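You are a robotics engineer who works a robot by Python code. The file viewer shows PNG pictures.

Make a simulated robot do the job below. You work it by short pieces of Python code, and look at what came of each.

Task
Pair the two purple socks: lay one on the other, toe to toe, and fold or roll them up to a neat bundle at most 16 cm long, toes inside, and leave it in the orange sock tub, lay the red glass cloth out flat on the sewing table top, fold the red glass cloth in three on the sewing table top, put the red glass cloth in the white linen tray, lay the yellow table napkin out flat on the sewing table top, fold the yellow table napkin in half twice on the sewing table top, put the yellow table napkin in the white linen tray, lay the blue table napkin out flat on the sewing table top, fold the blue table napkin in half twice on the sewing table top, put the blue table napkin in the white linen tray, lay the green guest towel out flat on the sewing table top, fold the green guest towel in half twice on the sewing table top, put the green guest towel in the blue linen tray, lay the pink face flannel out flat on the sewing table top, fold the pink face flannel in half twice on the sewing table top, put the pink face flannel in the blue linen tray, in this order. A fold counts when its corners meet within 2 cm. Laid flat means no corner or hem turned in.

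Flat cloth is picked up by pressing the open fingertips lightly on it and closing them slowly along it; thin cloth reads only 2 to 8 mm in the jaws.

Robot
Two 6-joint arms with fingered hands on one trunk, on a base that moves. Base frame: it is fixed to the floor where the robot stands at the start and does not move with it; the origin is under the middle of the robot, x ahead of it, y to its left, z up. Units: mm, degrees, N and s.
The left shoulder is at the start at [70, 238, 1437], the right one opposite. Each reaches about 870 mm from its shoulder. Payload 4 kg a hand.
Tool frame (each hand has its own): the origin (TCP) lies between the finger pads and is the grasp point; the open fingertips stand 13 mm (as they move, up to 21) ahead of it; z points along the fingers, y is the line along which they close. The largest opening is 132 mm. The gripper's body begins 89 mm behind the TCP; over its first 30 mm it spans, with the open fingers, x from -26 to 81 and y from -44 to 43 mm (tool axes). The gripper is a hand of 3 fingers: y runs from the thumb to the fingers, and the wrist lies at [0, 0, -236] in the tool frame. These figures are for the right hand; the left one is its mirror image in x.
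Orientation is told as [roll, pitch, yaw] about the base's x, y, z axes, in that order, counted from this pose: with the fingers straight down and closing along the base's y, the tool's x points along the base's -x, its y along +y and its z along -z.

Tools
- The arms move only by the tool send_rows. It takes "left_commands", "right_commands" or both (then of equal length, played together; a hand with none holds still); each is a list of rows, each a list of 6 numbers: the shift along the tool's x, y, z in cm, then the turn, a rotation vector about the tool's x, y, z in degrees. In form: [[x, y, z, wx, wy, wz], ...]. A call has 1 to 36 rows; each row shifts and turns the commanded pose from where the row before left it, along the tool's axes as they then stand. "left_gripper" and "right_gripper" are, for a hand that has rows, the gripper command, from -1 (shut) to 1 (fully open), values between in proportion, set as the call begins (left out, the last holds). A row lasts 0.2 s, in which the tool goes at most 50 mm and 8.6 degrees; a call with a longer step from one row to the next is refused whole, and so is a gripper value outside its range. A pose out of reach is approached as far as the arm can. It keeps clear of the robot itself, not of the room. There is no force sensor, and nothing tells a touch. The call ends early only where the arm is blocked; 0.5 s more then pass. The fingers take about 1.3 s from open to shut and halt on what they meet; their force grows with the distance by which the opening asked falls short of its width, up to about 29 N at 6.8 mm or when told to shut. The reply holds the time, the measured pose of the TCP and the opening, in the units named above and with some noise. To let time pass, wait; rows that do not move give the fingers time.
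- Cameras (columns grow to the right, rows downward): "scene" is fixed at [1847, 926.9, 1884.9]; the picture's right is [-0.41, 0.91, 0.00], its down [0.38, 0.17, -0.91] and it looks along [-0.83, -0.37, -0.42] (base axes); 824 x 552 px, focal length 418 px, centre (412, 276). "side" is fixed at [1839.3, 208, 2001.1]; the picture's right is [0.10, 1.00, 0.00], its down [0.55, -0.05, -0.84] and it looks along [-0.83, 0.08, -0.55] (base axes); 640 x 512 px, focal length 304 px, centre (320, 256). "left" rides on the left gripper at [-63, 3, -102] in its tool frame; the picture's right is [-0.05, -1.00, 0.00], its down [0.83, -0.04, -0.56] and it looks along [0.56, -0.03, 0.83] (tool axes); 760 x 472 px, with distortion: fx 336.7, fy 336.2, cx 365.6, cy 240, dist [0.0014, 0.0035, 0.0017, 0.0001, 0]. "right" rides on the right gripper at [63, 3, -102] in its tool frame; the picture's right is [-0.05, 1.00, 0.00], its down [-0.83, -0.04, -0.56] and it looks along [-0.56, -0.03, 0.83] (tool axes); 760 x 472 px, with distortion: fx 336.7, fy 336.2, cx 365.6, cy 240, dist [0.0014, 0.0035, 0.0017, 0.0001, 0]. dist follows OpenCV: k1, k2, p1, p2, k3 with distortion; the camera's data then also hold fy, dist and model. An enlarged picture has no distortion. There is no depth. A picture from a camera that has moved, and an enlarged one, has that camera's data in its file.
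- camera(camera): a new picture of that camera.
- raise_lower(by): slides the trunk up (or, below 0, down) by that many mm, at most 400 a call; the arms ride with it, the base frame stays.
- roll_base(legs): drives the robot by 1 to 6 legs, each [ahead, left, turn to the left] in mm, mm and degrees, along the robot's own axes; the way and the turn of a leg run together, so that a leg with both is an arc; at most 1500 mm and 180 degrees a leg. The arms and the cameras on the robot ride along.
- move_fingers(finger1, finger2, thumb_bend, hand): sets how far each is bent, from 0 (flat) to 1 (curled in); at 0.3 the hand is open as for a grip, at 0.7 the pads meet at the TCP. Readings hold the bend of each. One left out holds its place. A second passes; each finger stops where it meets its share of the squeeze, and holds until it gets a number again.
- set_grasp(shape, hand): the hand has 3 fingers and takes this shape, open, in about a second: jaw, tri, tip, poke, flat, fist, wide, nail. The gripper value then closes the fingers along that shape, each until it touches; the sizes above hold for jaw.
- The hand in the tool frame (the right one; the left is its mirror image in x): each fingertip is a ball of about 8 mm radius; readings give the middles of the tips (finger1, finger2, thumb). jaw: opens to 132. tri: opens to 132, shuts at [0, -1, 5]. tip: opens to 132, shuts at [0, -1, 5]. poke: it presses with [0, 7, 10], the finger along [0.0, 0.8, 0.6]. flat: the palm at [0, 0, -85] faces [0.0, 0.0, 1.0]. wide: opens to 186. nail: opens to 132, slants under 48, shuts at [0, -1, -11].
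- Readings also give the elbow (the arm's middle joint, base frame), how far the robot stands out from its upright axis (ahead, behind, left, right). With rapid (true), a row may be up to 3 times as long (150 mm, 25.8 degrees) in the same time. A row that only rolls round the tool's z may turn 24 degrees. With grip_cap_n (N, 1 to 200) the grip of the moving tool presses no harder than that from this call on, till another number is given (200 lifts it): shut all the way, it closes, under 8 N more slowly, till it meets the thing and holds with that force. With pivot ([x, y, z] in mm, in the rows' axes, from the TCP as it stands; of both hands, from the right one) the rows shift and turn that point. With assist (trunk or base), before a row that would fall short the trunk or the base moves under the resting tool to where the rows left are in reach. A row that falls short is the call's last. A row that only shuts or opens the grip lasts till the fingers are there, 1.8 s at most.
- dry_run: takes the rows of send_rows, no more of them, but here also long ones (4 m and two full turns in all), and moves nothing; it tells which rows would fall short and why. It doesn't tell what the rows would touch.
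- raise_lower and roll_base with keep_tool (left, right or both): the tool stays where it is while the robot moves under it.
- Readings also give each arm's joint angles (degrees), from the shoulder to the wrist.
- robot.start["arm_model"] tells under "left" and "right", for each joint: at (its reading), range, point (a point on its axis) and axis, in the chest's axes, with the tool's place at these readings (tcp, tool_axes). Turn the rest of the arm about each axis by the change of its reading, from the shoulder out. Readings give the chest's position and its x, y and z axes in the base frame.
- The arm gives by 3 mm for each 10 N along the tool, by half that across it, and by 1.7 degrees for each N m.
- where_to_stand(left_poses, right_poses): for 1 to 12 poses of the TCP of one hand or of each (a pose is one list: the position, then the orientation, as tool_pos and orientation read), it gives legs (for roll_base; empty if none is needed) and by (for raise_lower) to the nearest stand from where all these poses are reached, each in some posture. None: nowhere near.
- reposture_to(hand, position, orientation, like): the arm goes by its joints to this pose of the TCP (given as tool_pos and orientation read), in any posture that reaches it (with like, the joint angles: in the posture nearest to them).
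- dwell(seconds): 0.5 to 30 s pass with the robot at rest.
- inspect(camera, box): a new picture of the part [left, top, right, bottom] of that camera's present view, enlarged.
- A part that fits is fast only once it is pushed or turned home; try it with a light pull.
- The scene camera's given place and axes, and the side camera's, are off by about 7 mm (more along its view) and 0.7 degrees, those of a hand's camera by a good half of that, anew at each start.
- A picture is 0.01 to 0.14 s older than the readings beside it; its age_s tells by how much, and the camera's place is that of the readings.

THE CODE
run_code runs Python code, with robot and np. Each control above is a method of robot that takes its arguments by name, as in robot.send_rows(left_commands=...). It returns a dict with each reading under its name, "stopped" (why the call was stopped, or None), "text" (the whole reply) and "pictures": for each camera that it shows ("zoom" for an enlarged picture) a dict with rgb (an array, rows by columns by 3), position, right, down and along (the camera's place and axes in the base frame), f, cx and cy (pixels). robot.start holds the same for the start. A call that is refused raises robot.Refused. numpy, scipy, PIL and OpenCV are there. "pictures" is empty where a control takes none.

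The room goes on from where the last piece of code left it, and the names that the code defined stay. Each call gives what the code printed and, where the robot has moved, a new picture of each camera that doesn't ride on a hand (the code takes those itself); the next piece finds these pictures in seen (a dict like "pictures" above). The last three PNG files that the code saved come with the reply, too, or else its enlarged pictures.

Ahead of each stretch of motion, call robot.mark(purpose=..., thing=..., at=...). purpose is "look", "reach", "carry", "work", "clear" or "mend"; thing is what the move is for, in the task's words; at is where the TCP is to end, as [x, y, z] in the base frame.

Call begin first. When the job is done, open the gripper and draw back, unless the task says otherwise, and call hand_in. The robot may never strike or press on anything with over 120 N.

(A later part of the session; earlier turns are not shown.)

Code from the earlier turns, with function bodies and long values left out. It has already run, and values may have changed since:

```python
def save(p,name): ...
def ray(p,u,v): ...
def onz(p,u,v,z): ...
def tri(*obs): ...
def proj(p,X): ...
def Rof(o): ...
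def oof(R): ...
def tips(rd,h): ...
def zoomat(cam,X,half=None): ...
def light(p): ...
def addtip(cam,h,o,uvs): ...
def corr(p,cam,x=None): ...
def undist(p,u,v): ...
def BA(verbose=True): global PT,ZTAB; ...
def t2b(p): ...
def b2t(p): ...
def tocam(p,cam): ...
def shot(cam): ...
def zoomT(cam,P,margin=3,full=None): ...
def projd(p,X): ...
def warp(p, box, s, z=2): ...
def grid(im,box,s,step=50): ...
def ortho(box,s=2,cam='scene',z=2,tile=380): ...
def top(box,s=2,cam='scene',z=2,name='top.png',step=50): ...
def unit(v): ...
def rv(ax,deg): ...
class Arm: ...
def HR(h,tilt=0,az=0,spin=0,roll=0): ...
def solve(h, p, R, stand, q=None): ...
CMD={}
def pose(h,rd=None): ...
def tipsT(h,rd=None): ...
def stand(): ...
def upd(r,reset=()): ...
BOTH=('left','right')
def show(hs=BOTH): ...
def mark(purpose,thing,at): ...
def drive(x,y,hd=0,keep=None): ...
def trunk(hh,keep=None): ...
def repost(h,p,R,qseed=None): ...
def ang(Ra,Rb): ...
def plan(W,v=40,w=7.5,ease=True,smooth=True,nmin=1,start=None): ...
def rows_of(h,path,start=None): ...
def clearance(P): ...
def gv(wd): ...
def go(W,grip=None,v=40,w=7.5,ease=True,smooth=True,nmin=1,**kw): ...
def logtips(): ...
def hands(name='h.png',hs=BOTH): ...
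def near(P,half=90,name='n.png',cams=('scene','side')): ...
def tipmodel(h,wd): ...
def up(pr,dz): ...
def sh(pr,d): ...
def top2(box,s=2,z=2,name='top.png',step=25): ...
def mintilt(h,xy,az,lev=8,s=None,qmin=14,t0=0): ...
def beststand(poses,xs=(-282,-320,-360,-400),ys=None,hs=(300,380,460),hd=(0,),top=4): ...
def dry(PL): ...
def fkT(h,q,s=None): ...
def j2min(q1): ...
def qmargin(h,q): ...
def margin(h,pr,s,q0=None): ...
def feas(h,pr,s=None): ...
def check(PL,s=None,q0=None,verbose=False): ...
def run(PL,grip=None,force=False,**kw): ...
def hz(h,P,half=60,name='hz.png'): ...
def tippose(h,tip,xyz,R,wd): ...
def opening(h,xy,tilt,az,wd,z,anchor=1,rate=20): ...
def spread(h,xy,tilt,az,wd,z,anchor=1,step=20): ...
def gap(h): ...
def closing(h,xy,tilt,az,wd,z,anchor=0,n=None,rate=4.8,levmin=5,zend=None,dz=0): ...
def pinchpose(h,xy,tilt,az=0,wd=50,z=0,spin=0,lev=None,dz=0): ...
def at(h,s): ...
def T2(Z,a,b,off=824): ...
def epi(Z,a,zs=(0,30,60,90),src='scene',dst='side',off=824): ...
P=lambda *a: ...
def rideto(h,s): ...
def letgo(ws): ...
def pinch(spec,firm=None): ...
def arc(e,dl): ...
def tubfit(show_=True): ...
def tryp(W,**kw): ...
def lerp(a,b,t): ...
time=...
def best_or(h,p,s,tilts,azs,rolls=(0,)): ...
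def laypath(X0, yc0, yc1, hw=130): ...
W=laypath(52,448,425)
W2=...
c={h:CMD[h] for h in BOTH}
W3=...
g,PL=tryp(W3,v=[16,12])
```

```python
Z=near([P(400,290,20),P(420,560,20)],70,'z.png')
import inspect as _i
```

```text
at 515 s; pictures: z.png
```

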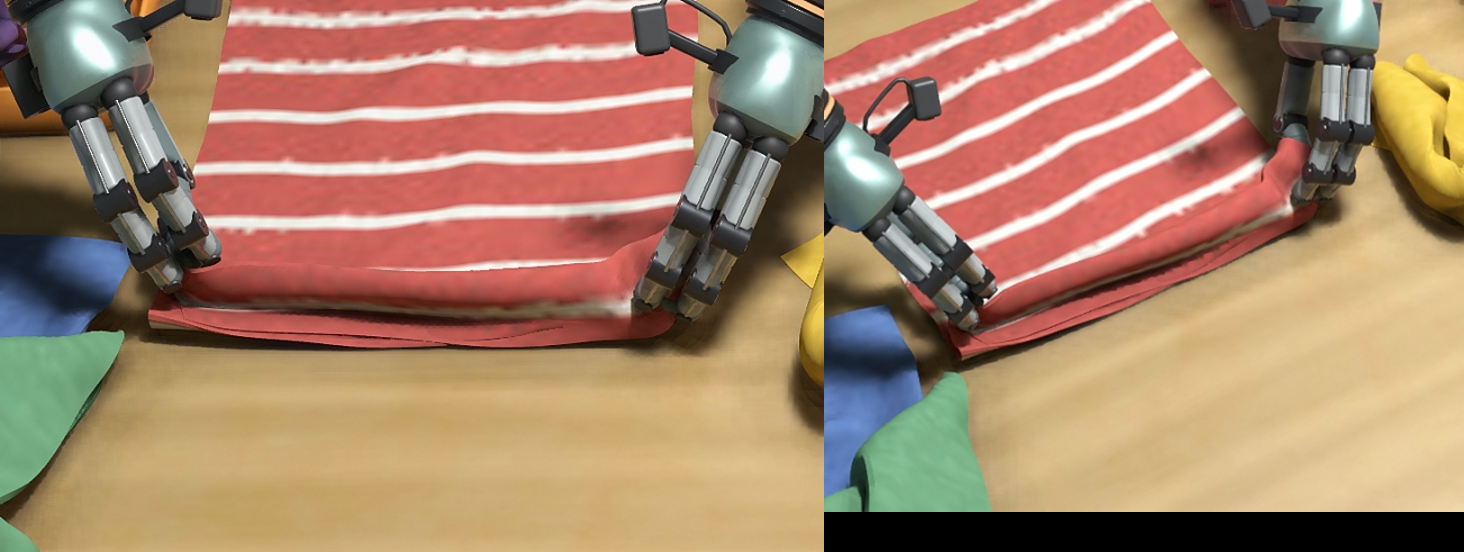

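```python
Rr=HR('right',30,84,0,34);Rl=HR('left',30,84,0,34)
W={'right':[(P(420,294,25),Rr),(P(476,294,22),Rr)],'left':[(P(448,557,24),Rl),(P(500,558,22),Rl)]}
g,PL=tryp(W,v=12)
print(g,len(PL['left']))
if g:
    mark('work','red glass cloth',P(476,294,22))
    run(PL)
show(['left','right']);print(gap('left'),gap('right'))
top2((0,740,200,800),1.2,2,'a.png')
Z=near([P(480,290,20),P(500,560,20)],70,'z.png')
hands(name='h.png')
```

```text
True 9
left tcp [502.6 558.5  19.7] err [ 2.6  0.5 -2.3] ang 0.3 w 0.0 tipz [14.6  3.3  5. ] q [ 62.  -1.  18.  36. -49. -19.]
right tcp [476.3 293.5  22.4] err [ 0.3 -0.5  0.4] ang 0.2 w 0.1 tipz [17.1  9.  12. ] q [ 48.   1.  44.  32. -60. -12.]
stand [-293.2  436.3    0.2  403.4] t 517.2
[10.3  5.7] [2.3 8.9]
at 517 s; pictures: scene, side, a.png, z.png, h.png
```

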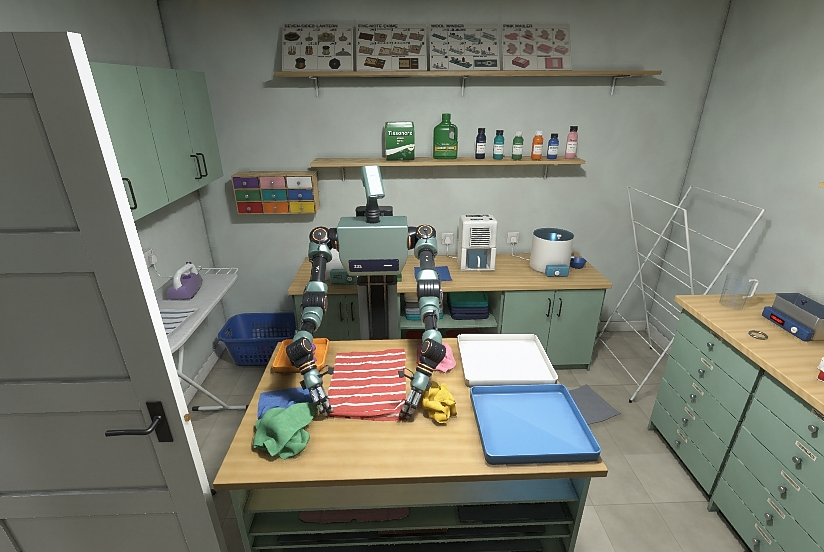

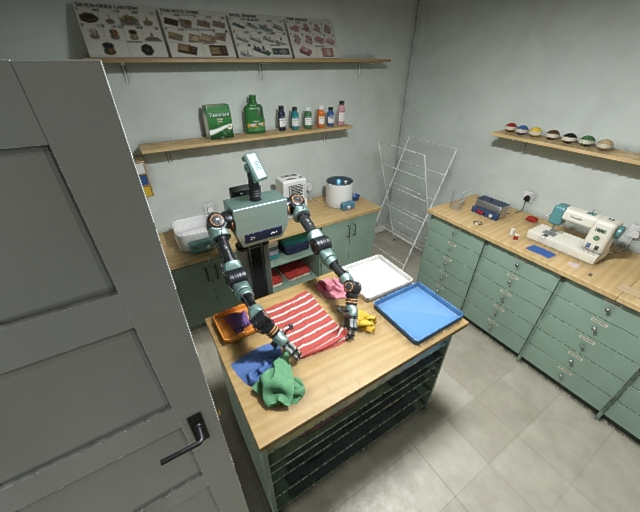

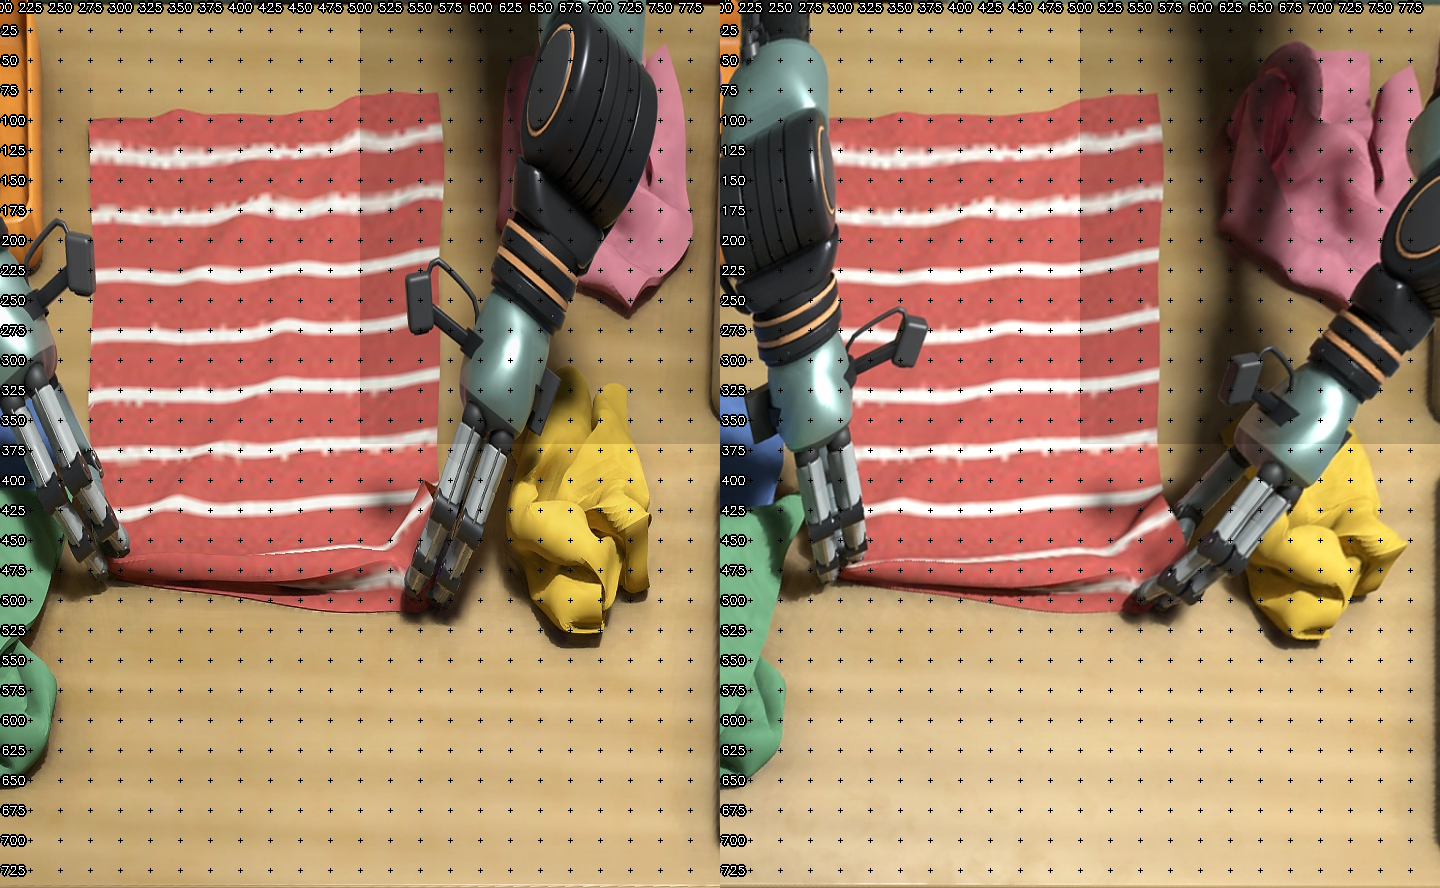

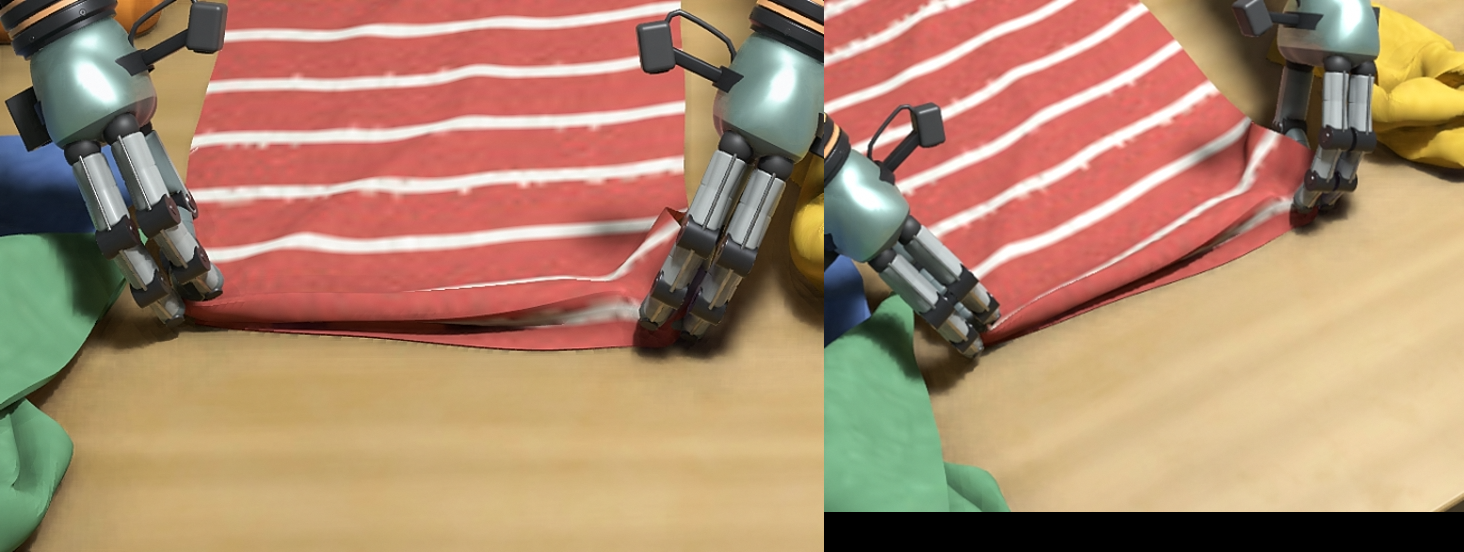

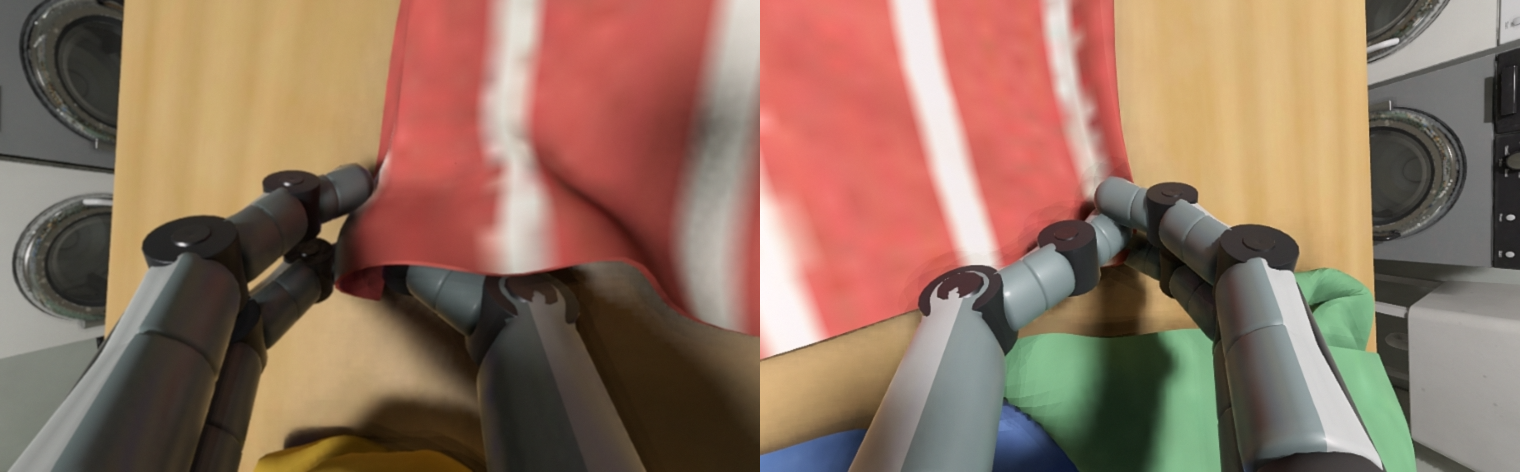

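```python
W={'right':[(P(462,294,38),Rr),(P(438,294,36),Rr)],'left':[(P(490,559,30),Rl),(P(474,560,27),Rl)]}
g,PL=tryp(W,v=10)
print(g,len(PL['left']))
if g:
    mark('work','red glass cloth',P(438,294,36))
    run(PL)
show(['left','right']);print(gap('left'),gap('right'))
top2((0,740,200,800),1.2,2,'a.png')
Z=near([P(460,290,20),P(480,560,20)],70,'z.png')
hands(name='h.png')
```

```text
True 6
left tcp [476.7 558.8  25.7] err [ 2.7 -1.2 -1.3] ang 0.3 w 0.0 tipz [20.6  9.3 11. ] q [ 48.  -1.  45.  30. -60. -10.]
right tcp [436.8 292.   35.4] err [-1.2 -2.  -0.6] ang 0.2 w 0.1 tipz [30.1 22.  25. ] q [ 38.   1.  64.  30. -69.  -6.]
stand [-293.2  436.3    0.2  403.4] t 518.9
[10.3  5.7] [2.3 8.9]
at 520 s; pictures: scene, side, a.png, z.png, h.png
```

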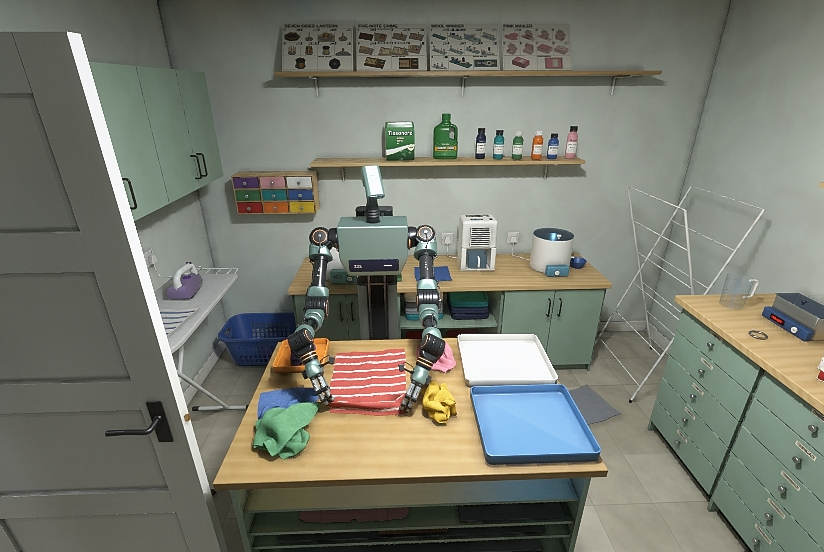

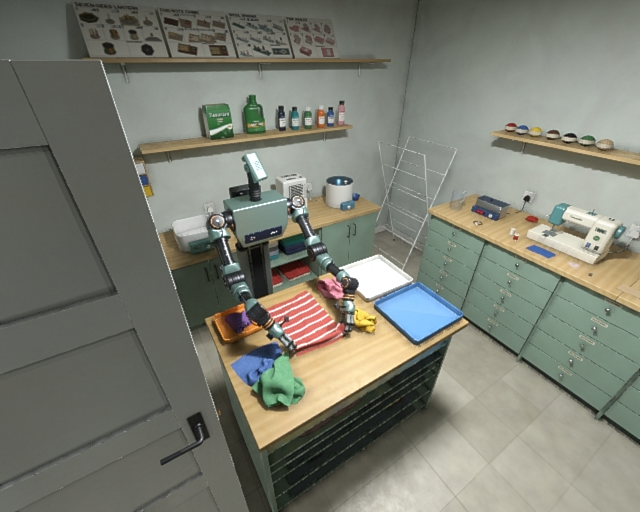

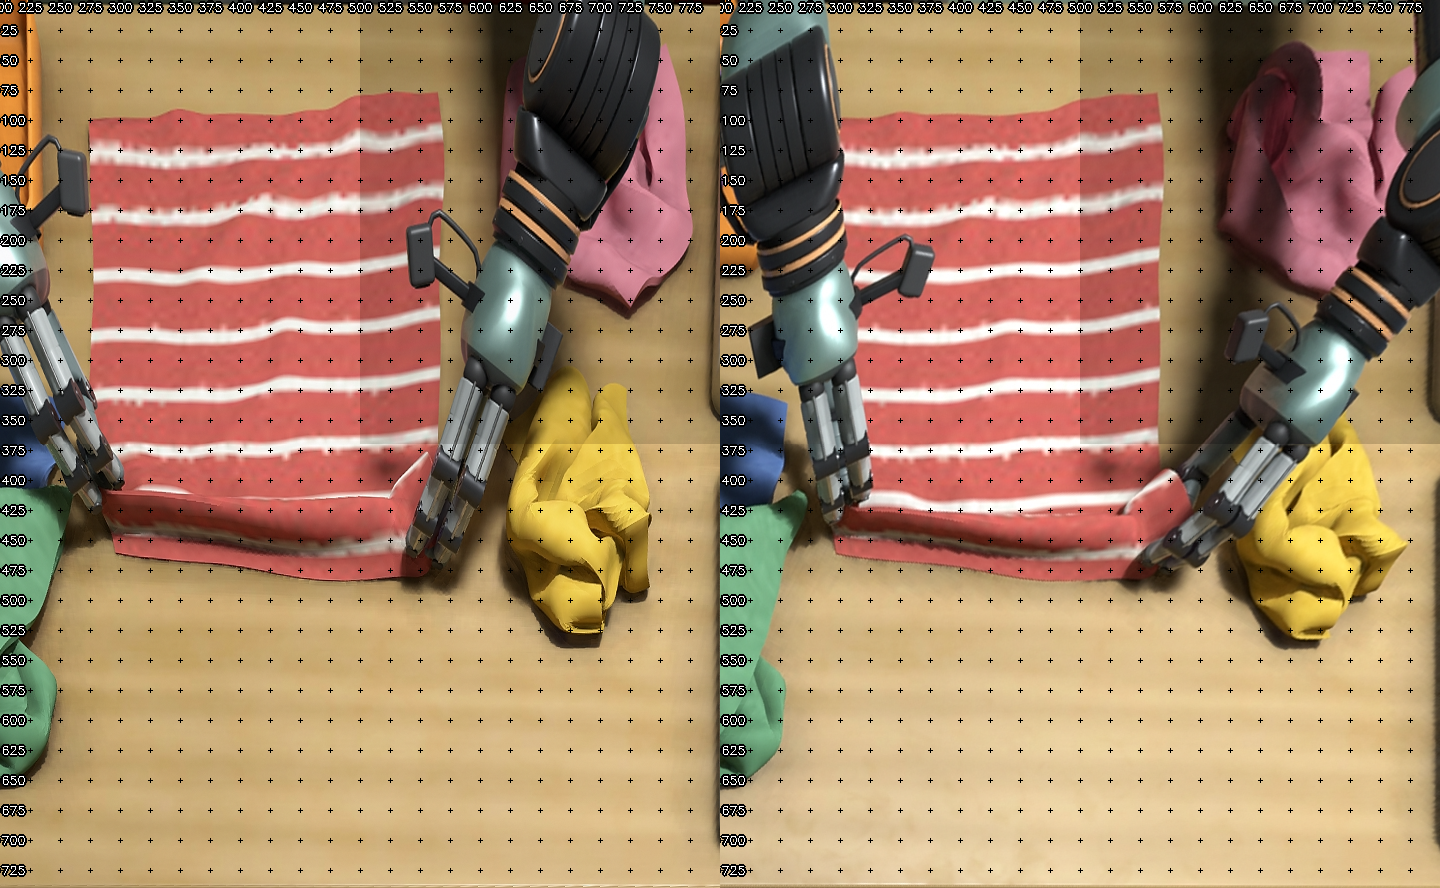

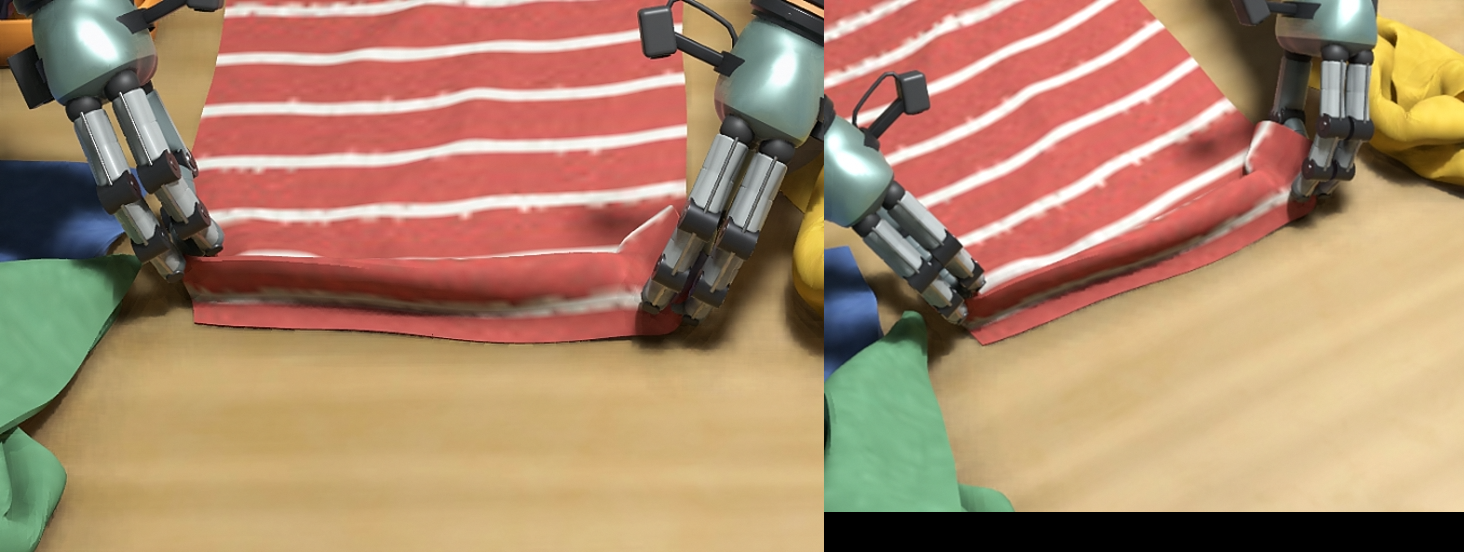

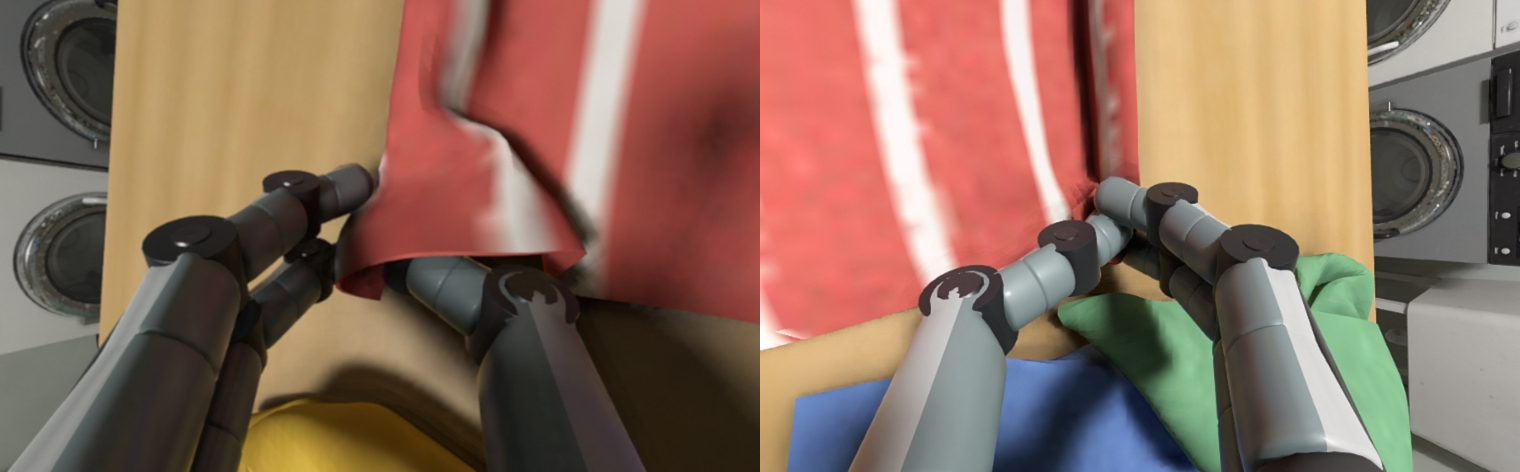

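```python
mark('clear','red glass cloth',P(450,292,62))
W={'right':[(P(440,293,44),Rr),(P(452,290,66),HR('right',24,84,0,24))]}
g,PL=tryp(W,v=7)
print(g,len(PL['right']))
if g: run(PL,grip={'right':56},grip_cap_n=200)
time.sleep(1)
show(['left','right']);print(gap('left'),gap('right'))
top2((0,740,200,800),1.2,2,'a.png')
Z=near([P(460,290,20),P(480,560,20)],70,'z.png')
hands(name='h.png')
```

```text
True 6
left tcp [476.7 559.2  26.1] err [ 2.7 -0.8 -0.9] ang 0.3 w 0.0 tipz [21.   9.7 11.4] q [ 48.  -1.  45.  30. -60. -10.]
right tcp [450.8 288.3  65.3] err [-1.2 -1.7 -0.7] ang 0.4 w 56.3 tipz [72.2 63.4 39.6] q [ 50.  -0.  54.  21. -78.   2.]
stand [-293.3  436.3    0.2  403.4] t 521.8
[10.3  5.7] [73.9 72.9]
at 522 s; pictures: scene, side, a.png, z.png, h.png
```

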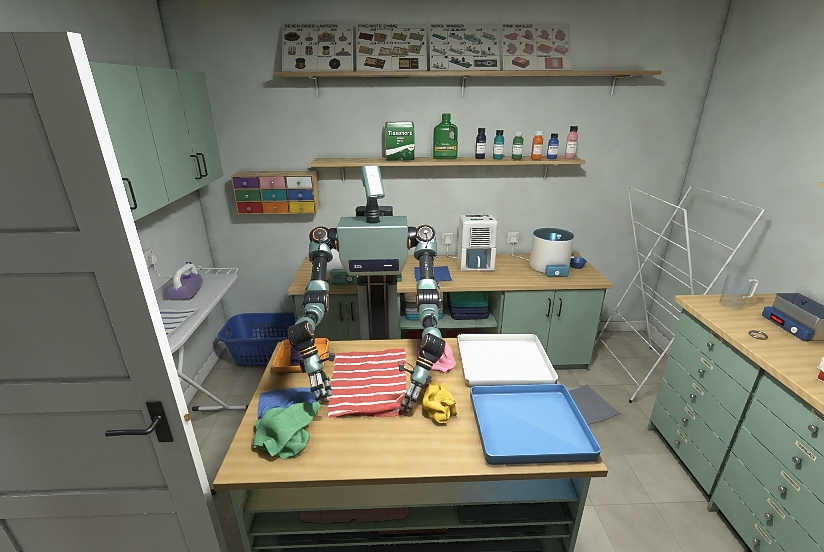

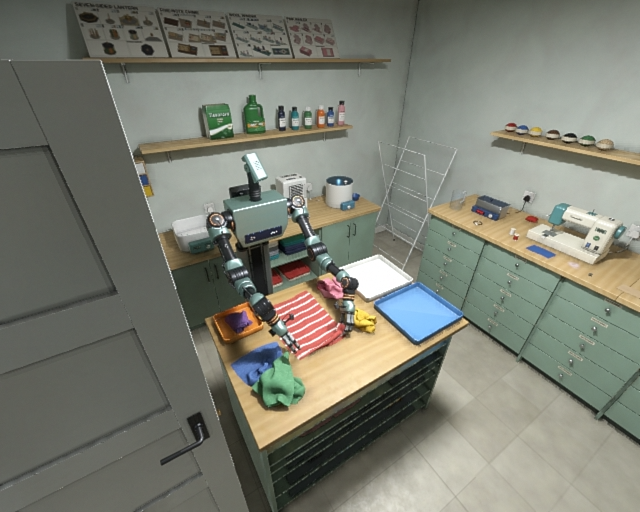

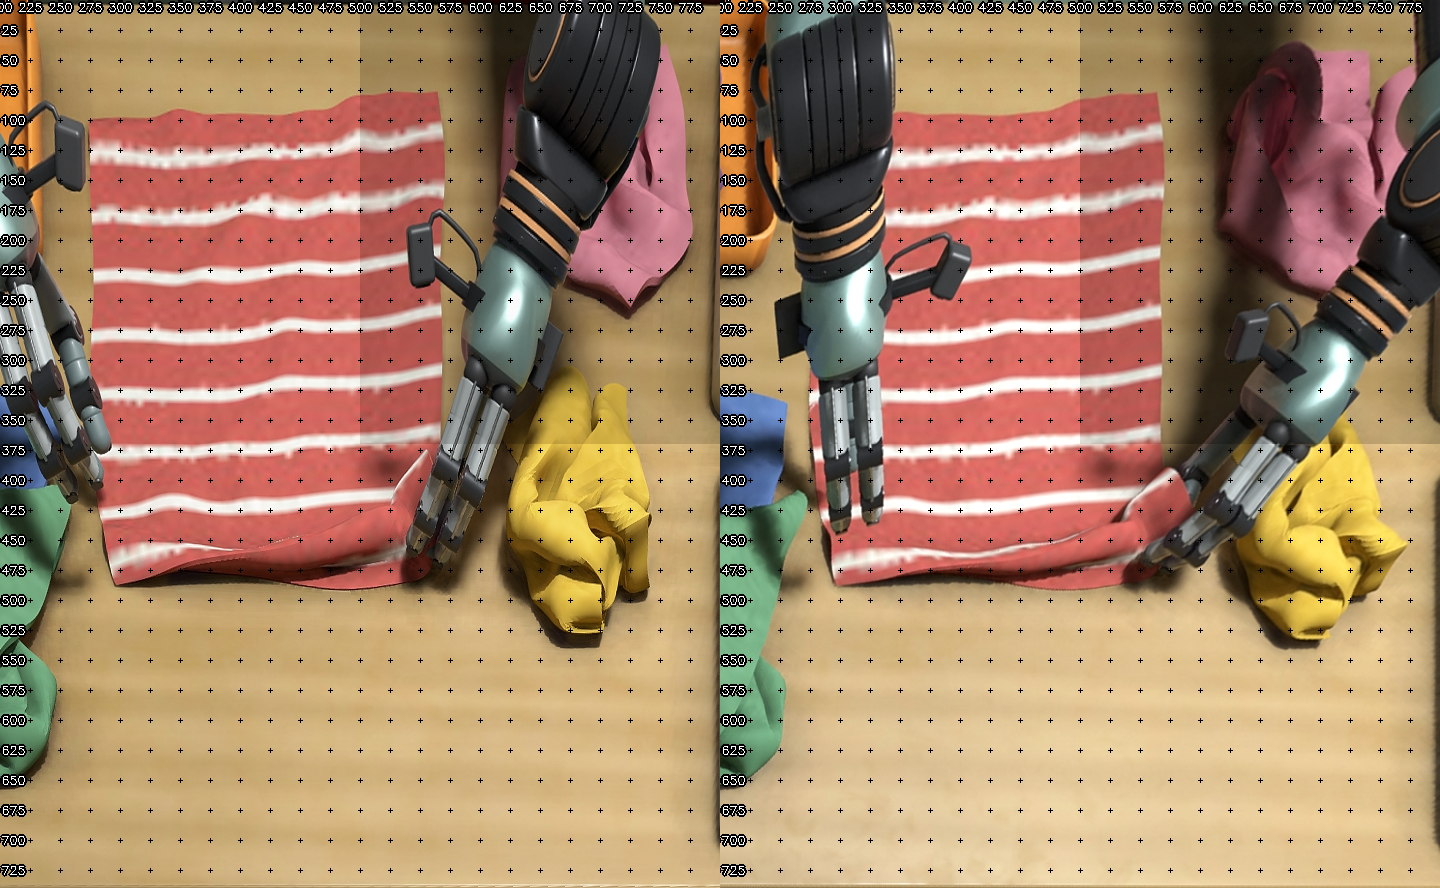

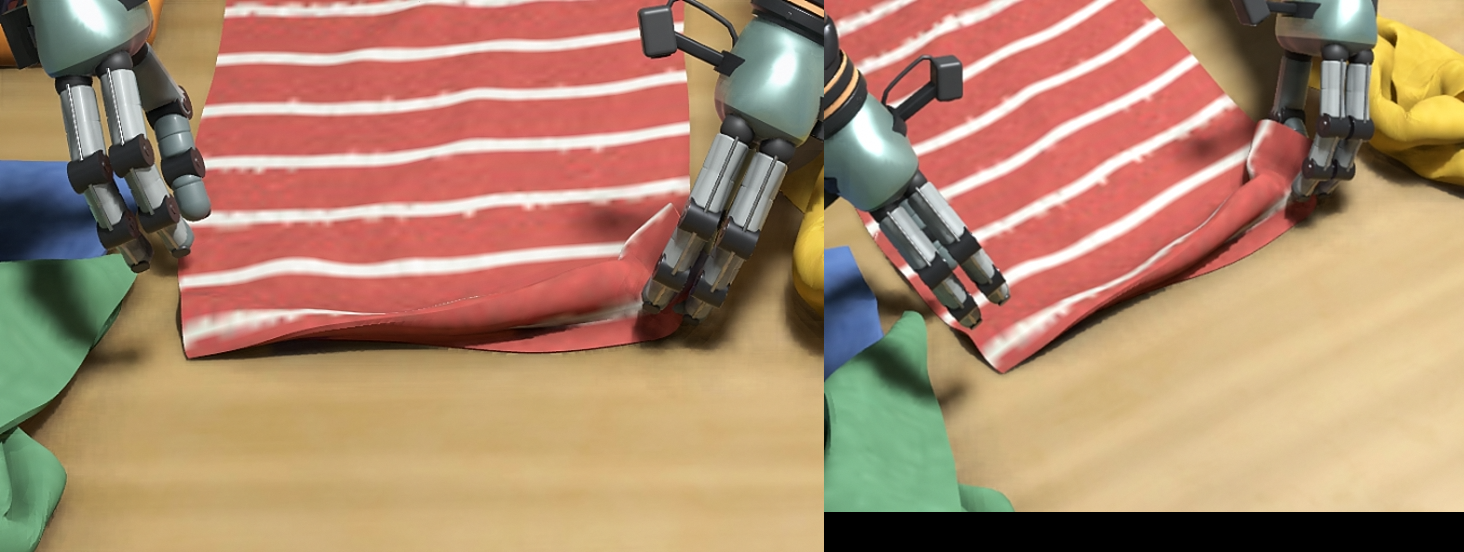

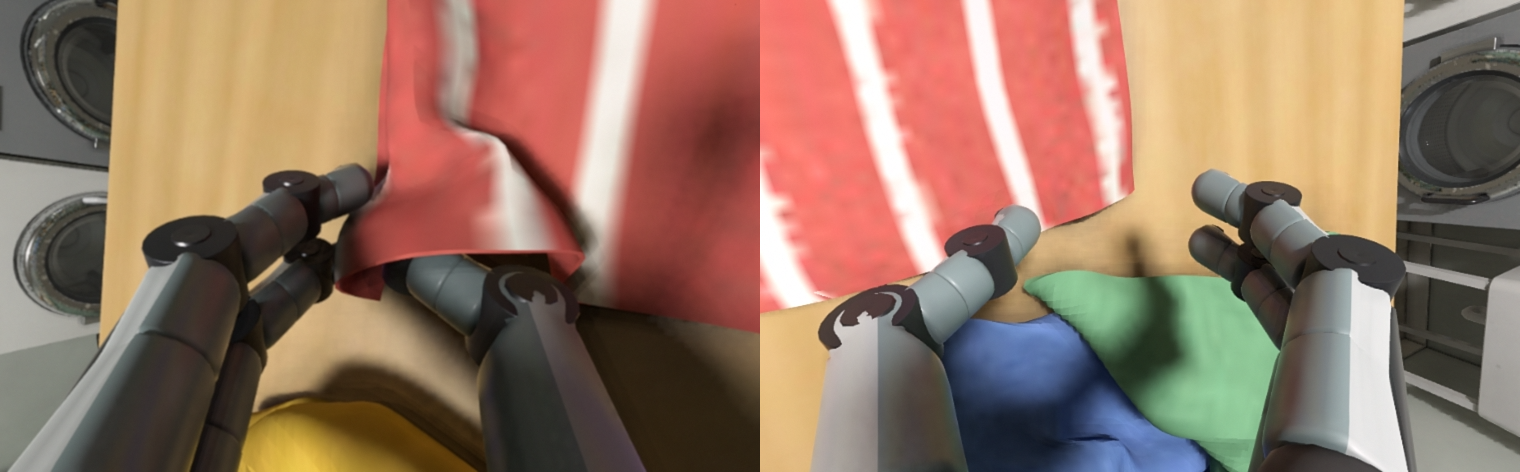

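```python
s=stand();print(s)
for xy in [(125,310),(55,310),(425,300),(365,300),(460,305),(535,300)]:
    out=[]
    for tilt in (0,10,20,30):
        for az in (0,30,60,90):
            for roll in (0,10):
                pr=tippose('right',2,[xy[0],xy[1],2],HR('right',tilt,az,0,roll),64)
                out.append((round(float(margin('right',pr,s)),1),tilt,az,roll))
    print(xy,sorted(out,reverse=True)[:8])
```

```text
(np.float64(-293.2881084498666), np.float64(436.3445719175378), 0.21000000000000085, np.float64(403.4000000000001))
(125, 310) [(13.2, 30, 60, 0), (11.3, 30, 60, 10), (8.2, 30, 90, 10), (6.7, 30, 30, 0), (2.8, 20, 60, 0), (2.3, 20, 90, 10), (1.6, 30, 90, 0), (-5.2, 20, 30, 0)]
(55, 310) [(7.6, 30, 90, 10), (7.6, 30, 60, 0), (4.2, 30, 60, 10), (1.0, 20, 60, 0), (0.4, 30, 30, 0), (-0.9, 30, 90, 0), (-3.8, 20, 90, 10), (-17.9, 20, 30, 0)]
(425, 300) [(25.4, 30, 30, 0), (24.1, 30, 30, 10), (22.8, 20, 0, 0), (22.5, 20, 30, 10), (16.4, 30, 60, 10), (15.6, 30, 0, 0), (15.4, 20, 30, 0), (15.0, 20, 0, 10)]
(365, 300) [(31.7, 30, 60, 10), (26.4, 20, 60, 10), (25.7, 20, 30, 0), (25.6, 30, 60, 0), (25.4, 30, 30, 0), (23.1, 10, 30, 0), (21.8, 10, 60, 10), (21.5, 20, 60, 0)]
(460, 305) [(21.5, 30, 0, 0), (20.0, 30, 30, 10), (14.4, 30, 0, 10), (11.8, 20, 0, 0), (11.6, 30, 30, 0), (8.3, 20, 0, 10), (0.8, 20, 30, 10), (-10.4, 30, 60, 10)]
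(535, 300) [(-16.2, 30, 0, 0), (-18.8, 30, 0, 10), (-29.3, 30, 30, 10), (-42.1, 20, 0, 0), (-43.4, 30, 30, 0), (-45.2, 20, 0, 10), (-51.3, 20, 30, 10), (-65.0, 20, 30, 0)]
at 522 s; pictures: none, as the robot has not moved
```

```python
R1=HR('right',30,75,0,11)
a=tippose('right',2,[122,335,2],R1,60);b=tippose('right',2,[58,335,2],R1,60)
print(a[0],b[0],(tipmodel('right',60)@R1.T)[:,2]+a[0][2]-8)
W={'right':[(P(330,310,75),HR('right',26,80,0,18)),(a[0]+[25,0,32],R1),up(a,6)]}
g,PL=tryp(W,v=[40,40,15])
print(g,len(PL['right']))
if g:
    mark('reach','red glass cloth',a[0]);run(PL,grip={'right':60})
    run(plan({'right':[a]},v=4));show(['right'])
    mark('work','red glass cloth',b[0]);run(plan({'right':[b]},v=9))
show(['left','right']);print(gap('left'))
top2((0,740,200,800),1.2,2,'a.png')
Z=near([P(460,290,20),P(480,560,20)],70,'z.png')
```

```text
[157.8 323.3  20.9] [ 93.8 323.3  20.9] [21.7 10.   2. ]
True 11
right tcp [156.2 322.9  24.3] err [-1.6 -0.4  3.4] ang 0.2 w 59.0 tipz [25.1 11.8  5.4] q [  -0.   -7.  122.   20. -103.   19.]
stand [-297.   435.6    0.2  403.3] t 525.3
left tcp [475.8 560.   25.8] err [ 1.8  0.  -1.2] ang 0.3 w 0.0 tipz [20.7  9.4 11.1] q [ 48.  -1.  44.  30. -59. -10.]
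right tcp [ 94.6 323.7  22.4] err [0.8 0.4 1.5] ang 0.6 w 60.8 tipz [23.3  9.9  3.5] q [ -11.  -10.  133.   18. -104.   16.]
stand [-296.5  435.8    0.2  403.2] t 527.4
[10.3  5.7]
at 527 s; pictures: scene, side, a.png, z.png
```

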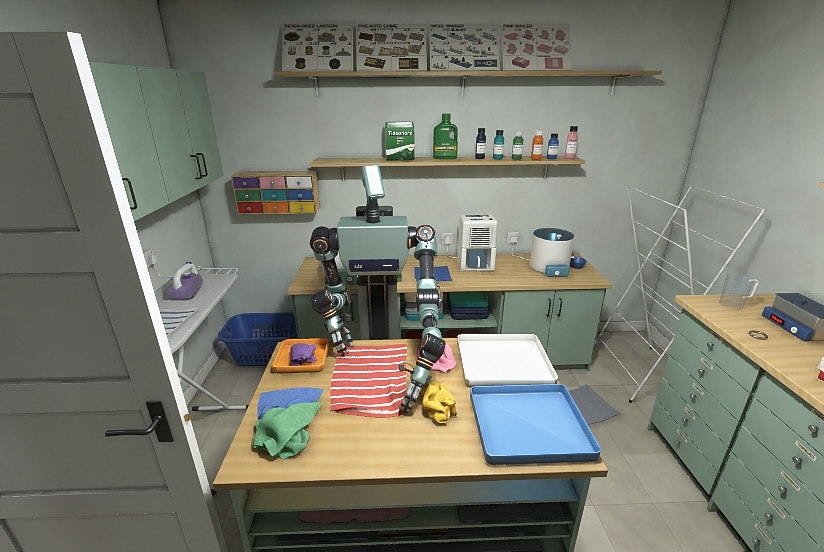

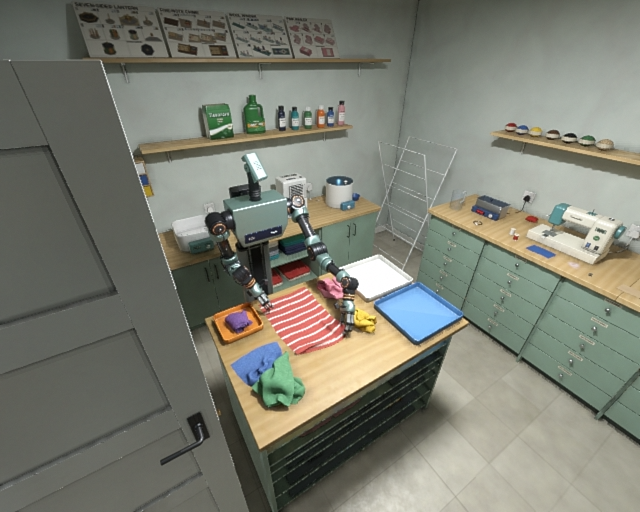

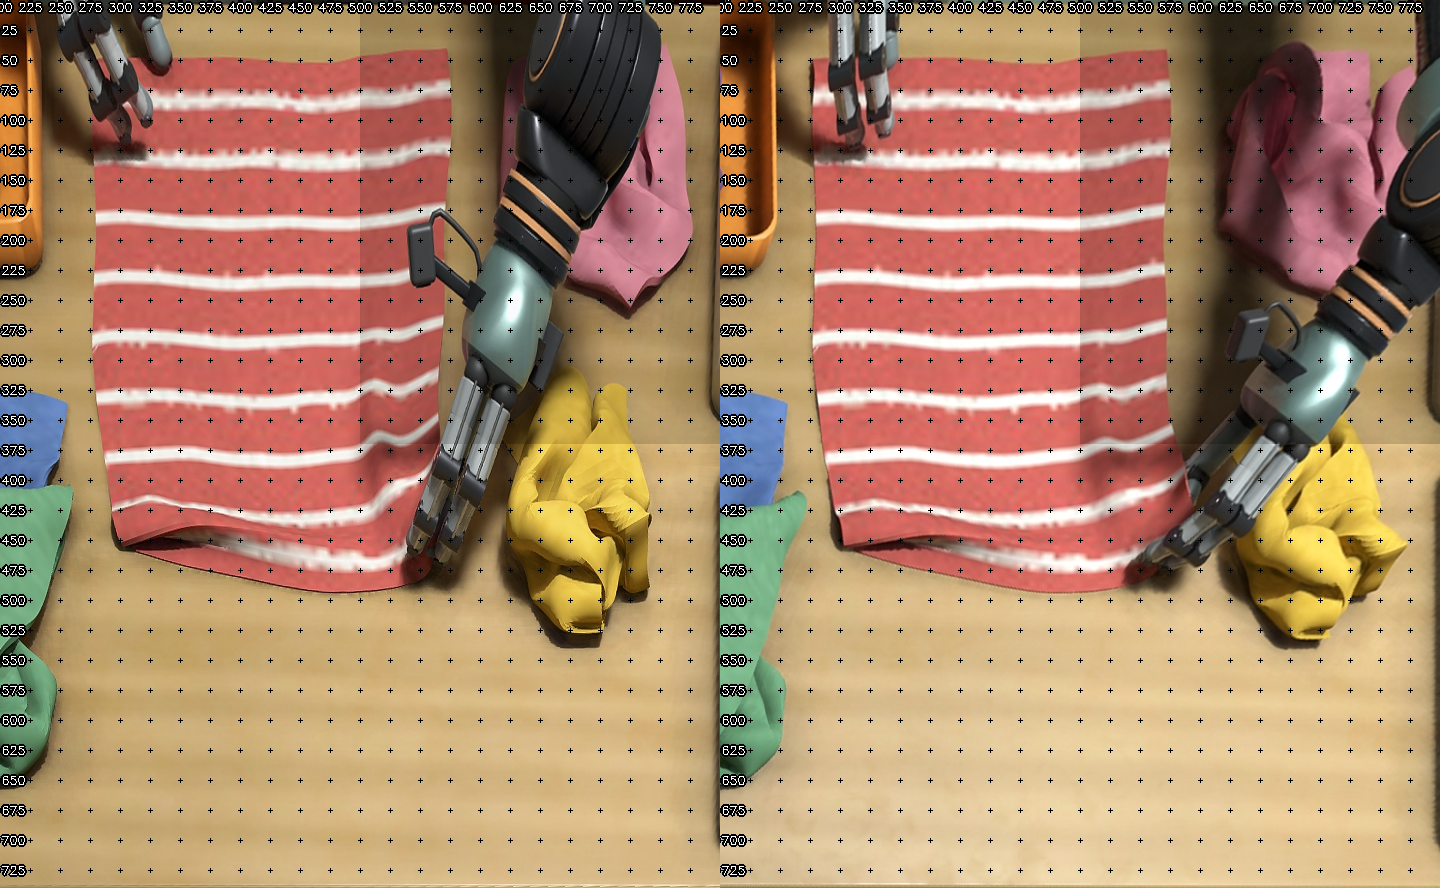

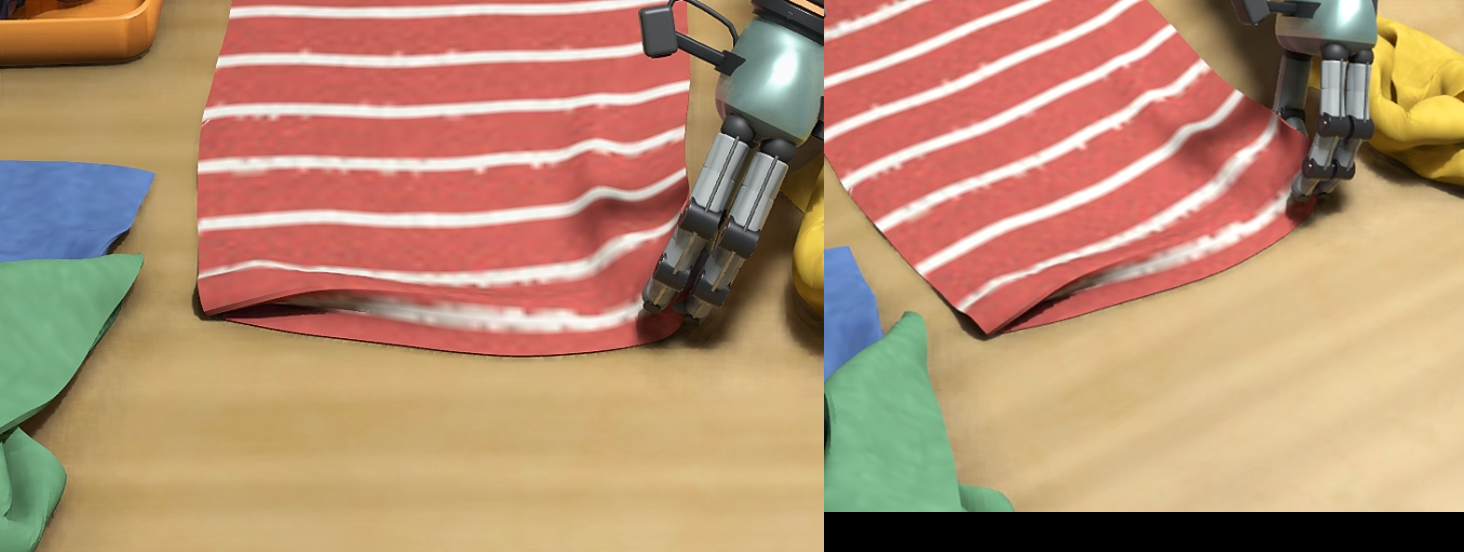

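```python
s=stand()
for tilt in (30,36,42):
    for az in (10,25,40):
        R2=HR('right',tilt,az,0,16)
        print(tilt,az,[round(float(margin('right',tippose('right',2,p,R2,60),s)),1) for p in([466,362,2],[506,350,2])],((tipmodel('right',60)@R2.T)[:,2]-(tipmodel('right',60)@R2.T)[2,2]).round())
```

```text
30 10 [6.6, -26.9] [26. 15.  0.]
30 25 [12.2, -24.4] [26. 15.  0.]
30 40 [14.0, -31.7] [26. 15.  0.]
36 10 [3.1, -1.2] [27. 14.  0.]
36 25 [10.7, 1.4] [27. 14.  0.]
36 40 [19.2, -20.7] [27. 14.  0.]
42 10 [-0.2, 12.2] [28. 13.  0.]
42 25 [9.4, 12.7] [28. 13.  0.]
42 40 [20.9, -9.9] [28. 13.  0.]
at 527 s; pictures: none, as the robot has not moved
```

```python
R2=HR('right',41,27,0,13)
a=tippose('right',2,[466,364,2.5],R2,60);b=tippose('right',2,[506,352,2.5],R2,60)
W={'right':[up(CMD['right'],18),(P(200,325,70),HR('right',32,62,0,12)),(P(340,325,80),HR('right',37,42,0,13)),(a[0]+[-8,0,38],R2),up(a,10)],
   'left':[(P(477,561,31),Rl),(P(480,572,35),Rl),(P(481,598,42),Rl),(P(470,604,70),HR('left',26,84,0,28)),(P(420,585,95),HR('left',22,86,0,16))]}
g,PL=tryp(W,v=[12,35,35,35,18])
print(g,len(PL['right']))
if g:
    mark('reach','red glass cloth',a[0]);run(PL,grip={'right':60,'left':40})
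show(['left','right'])
top2((0,740,200,800),1.2,2,'a.png')
hands(name='h.png')
```

```text
right rows 18 ikerr 0.0 clear 94 maxdq 10 min|q5| 55 margins [ 56.  -2.  10. 146.   8. 109.] q [ 44. -10.  53.  -2. -55.  63.]
right hand would fall short: row 3, 4, 5, 6, 7, 8, 9, 10, 11, 12, 13, 14 (row 3: the arm would meet the robot's body; short by 30.0 mm and 5.0 degrees; another posture of the arm reaches the last pose; with assist the robot looks for a place from which the row
False 18
left tcp [475.8 560.   25.8] err [ 1.8  0.  -1.2] ang 0.3 w 0.0 tipz [20.7  9.4 11.1] q [ 48.  -1.  44.  30. -59. -10.]
right tcp [ 94.6 323.7  22.4] err [0.8 0.4 1.5] ang 0.6 w 60.8 tipz [23.3  9.9  3.5] q [ -11.  -10.  133.   18. -104.   16.]
stand [-296.5  435.8    0.2  403.2] t 527.4
at 527 s; pictures: scene, side, a.png, h.png
```

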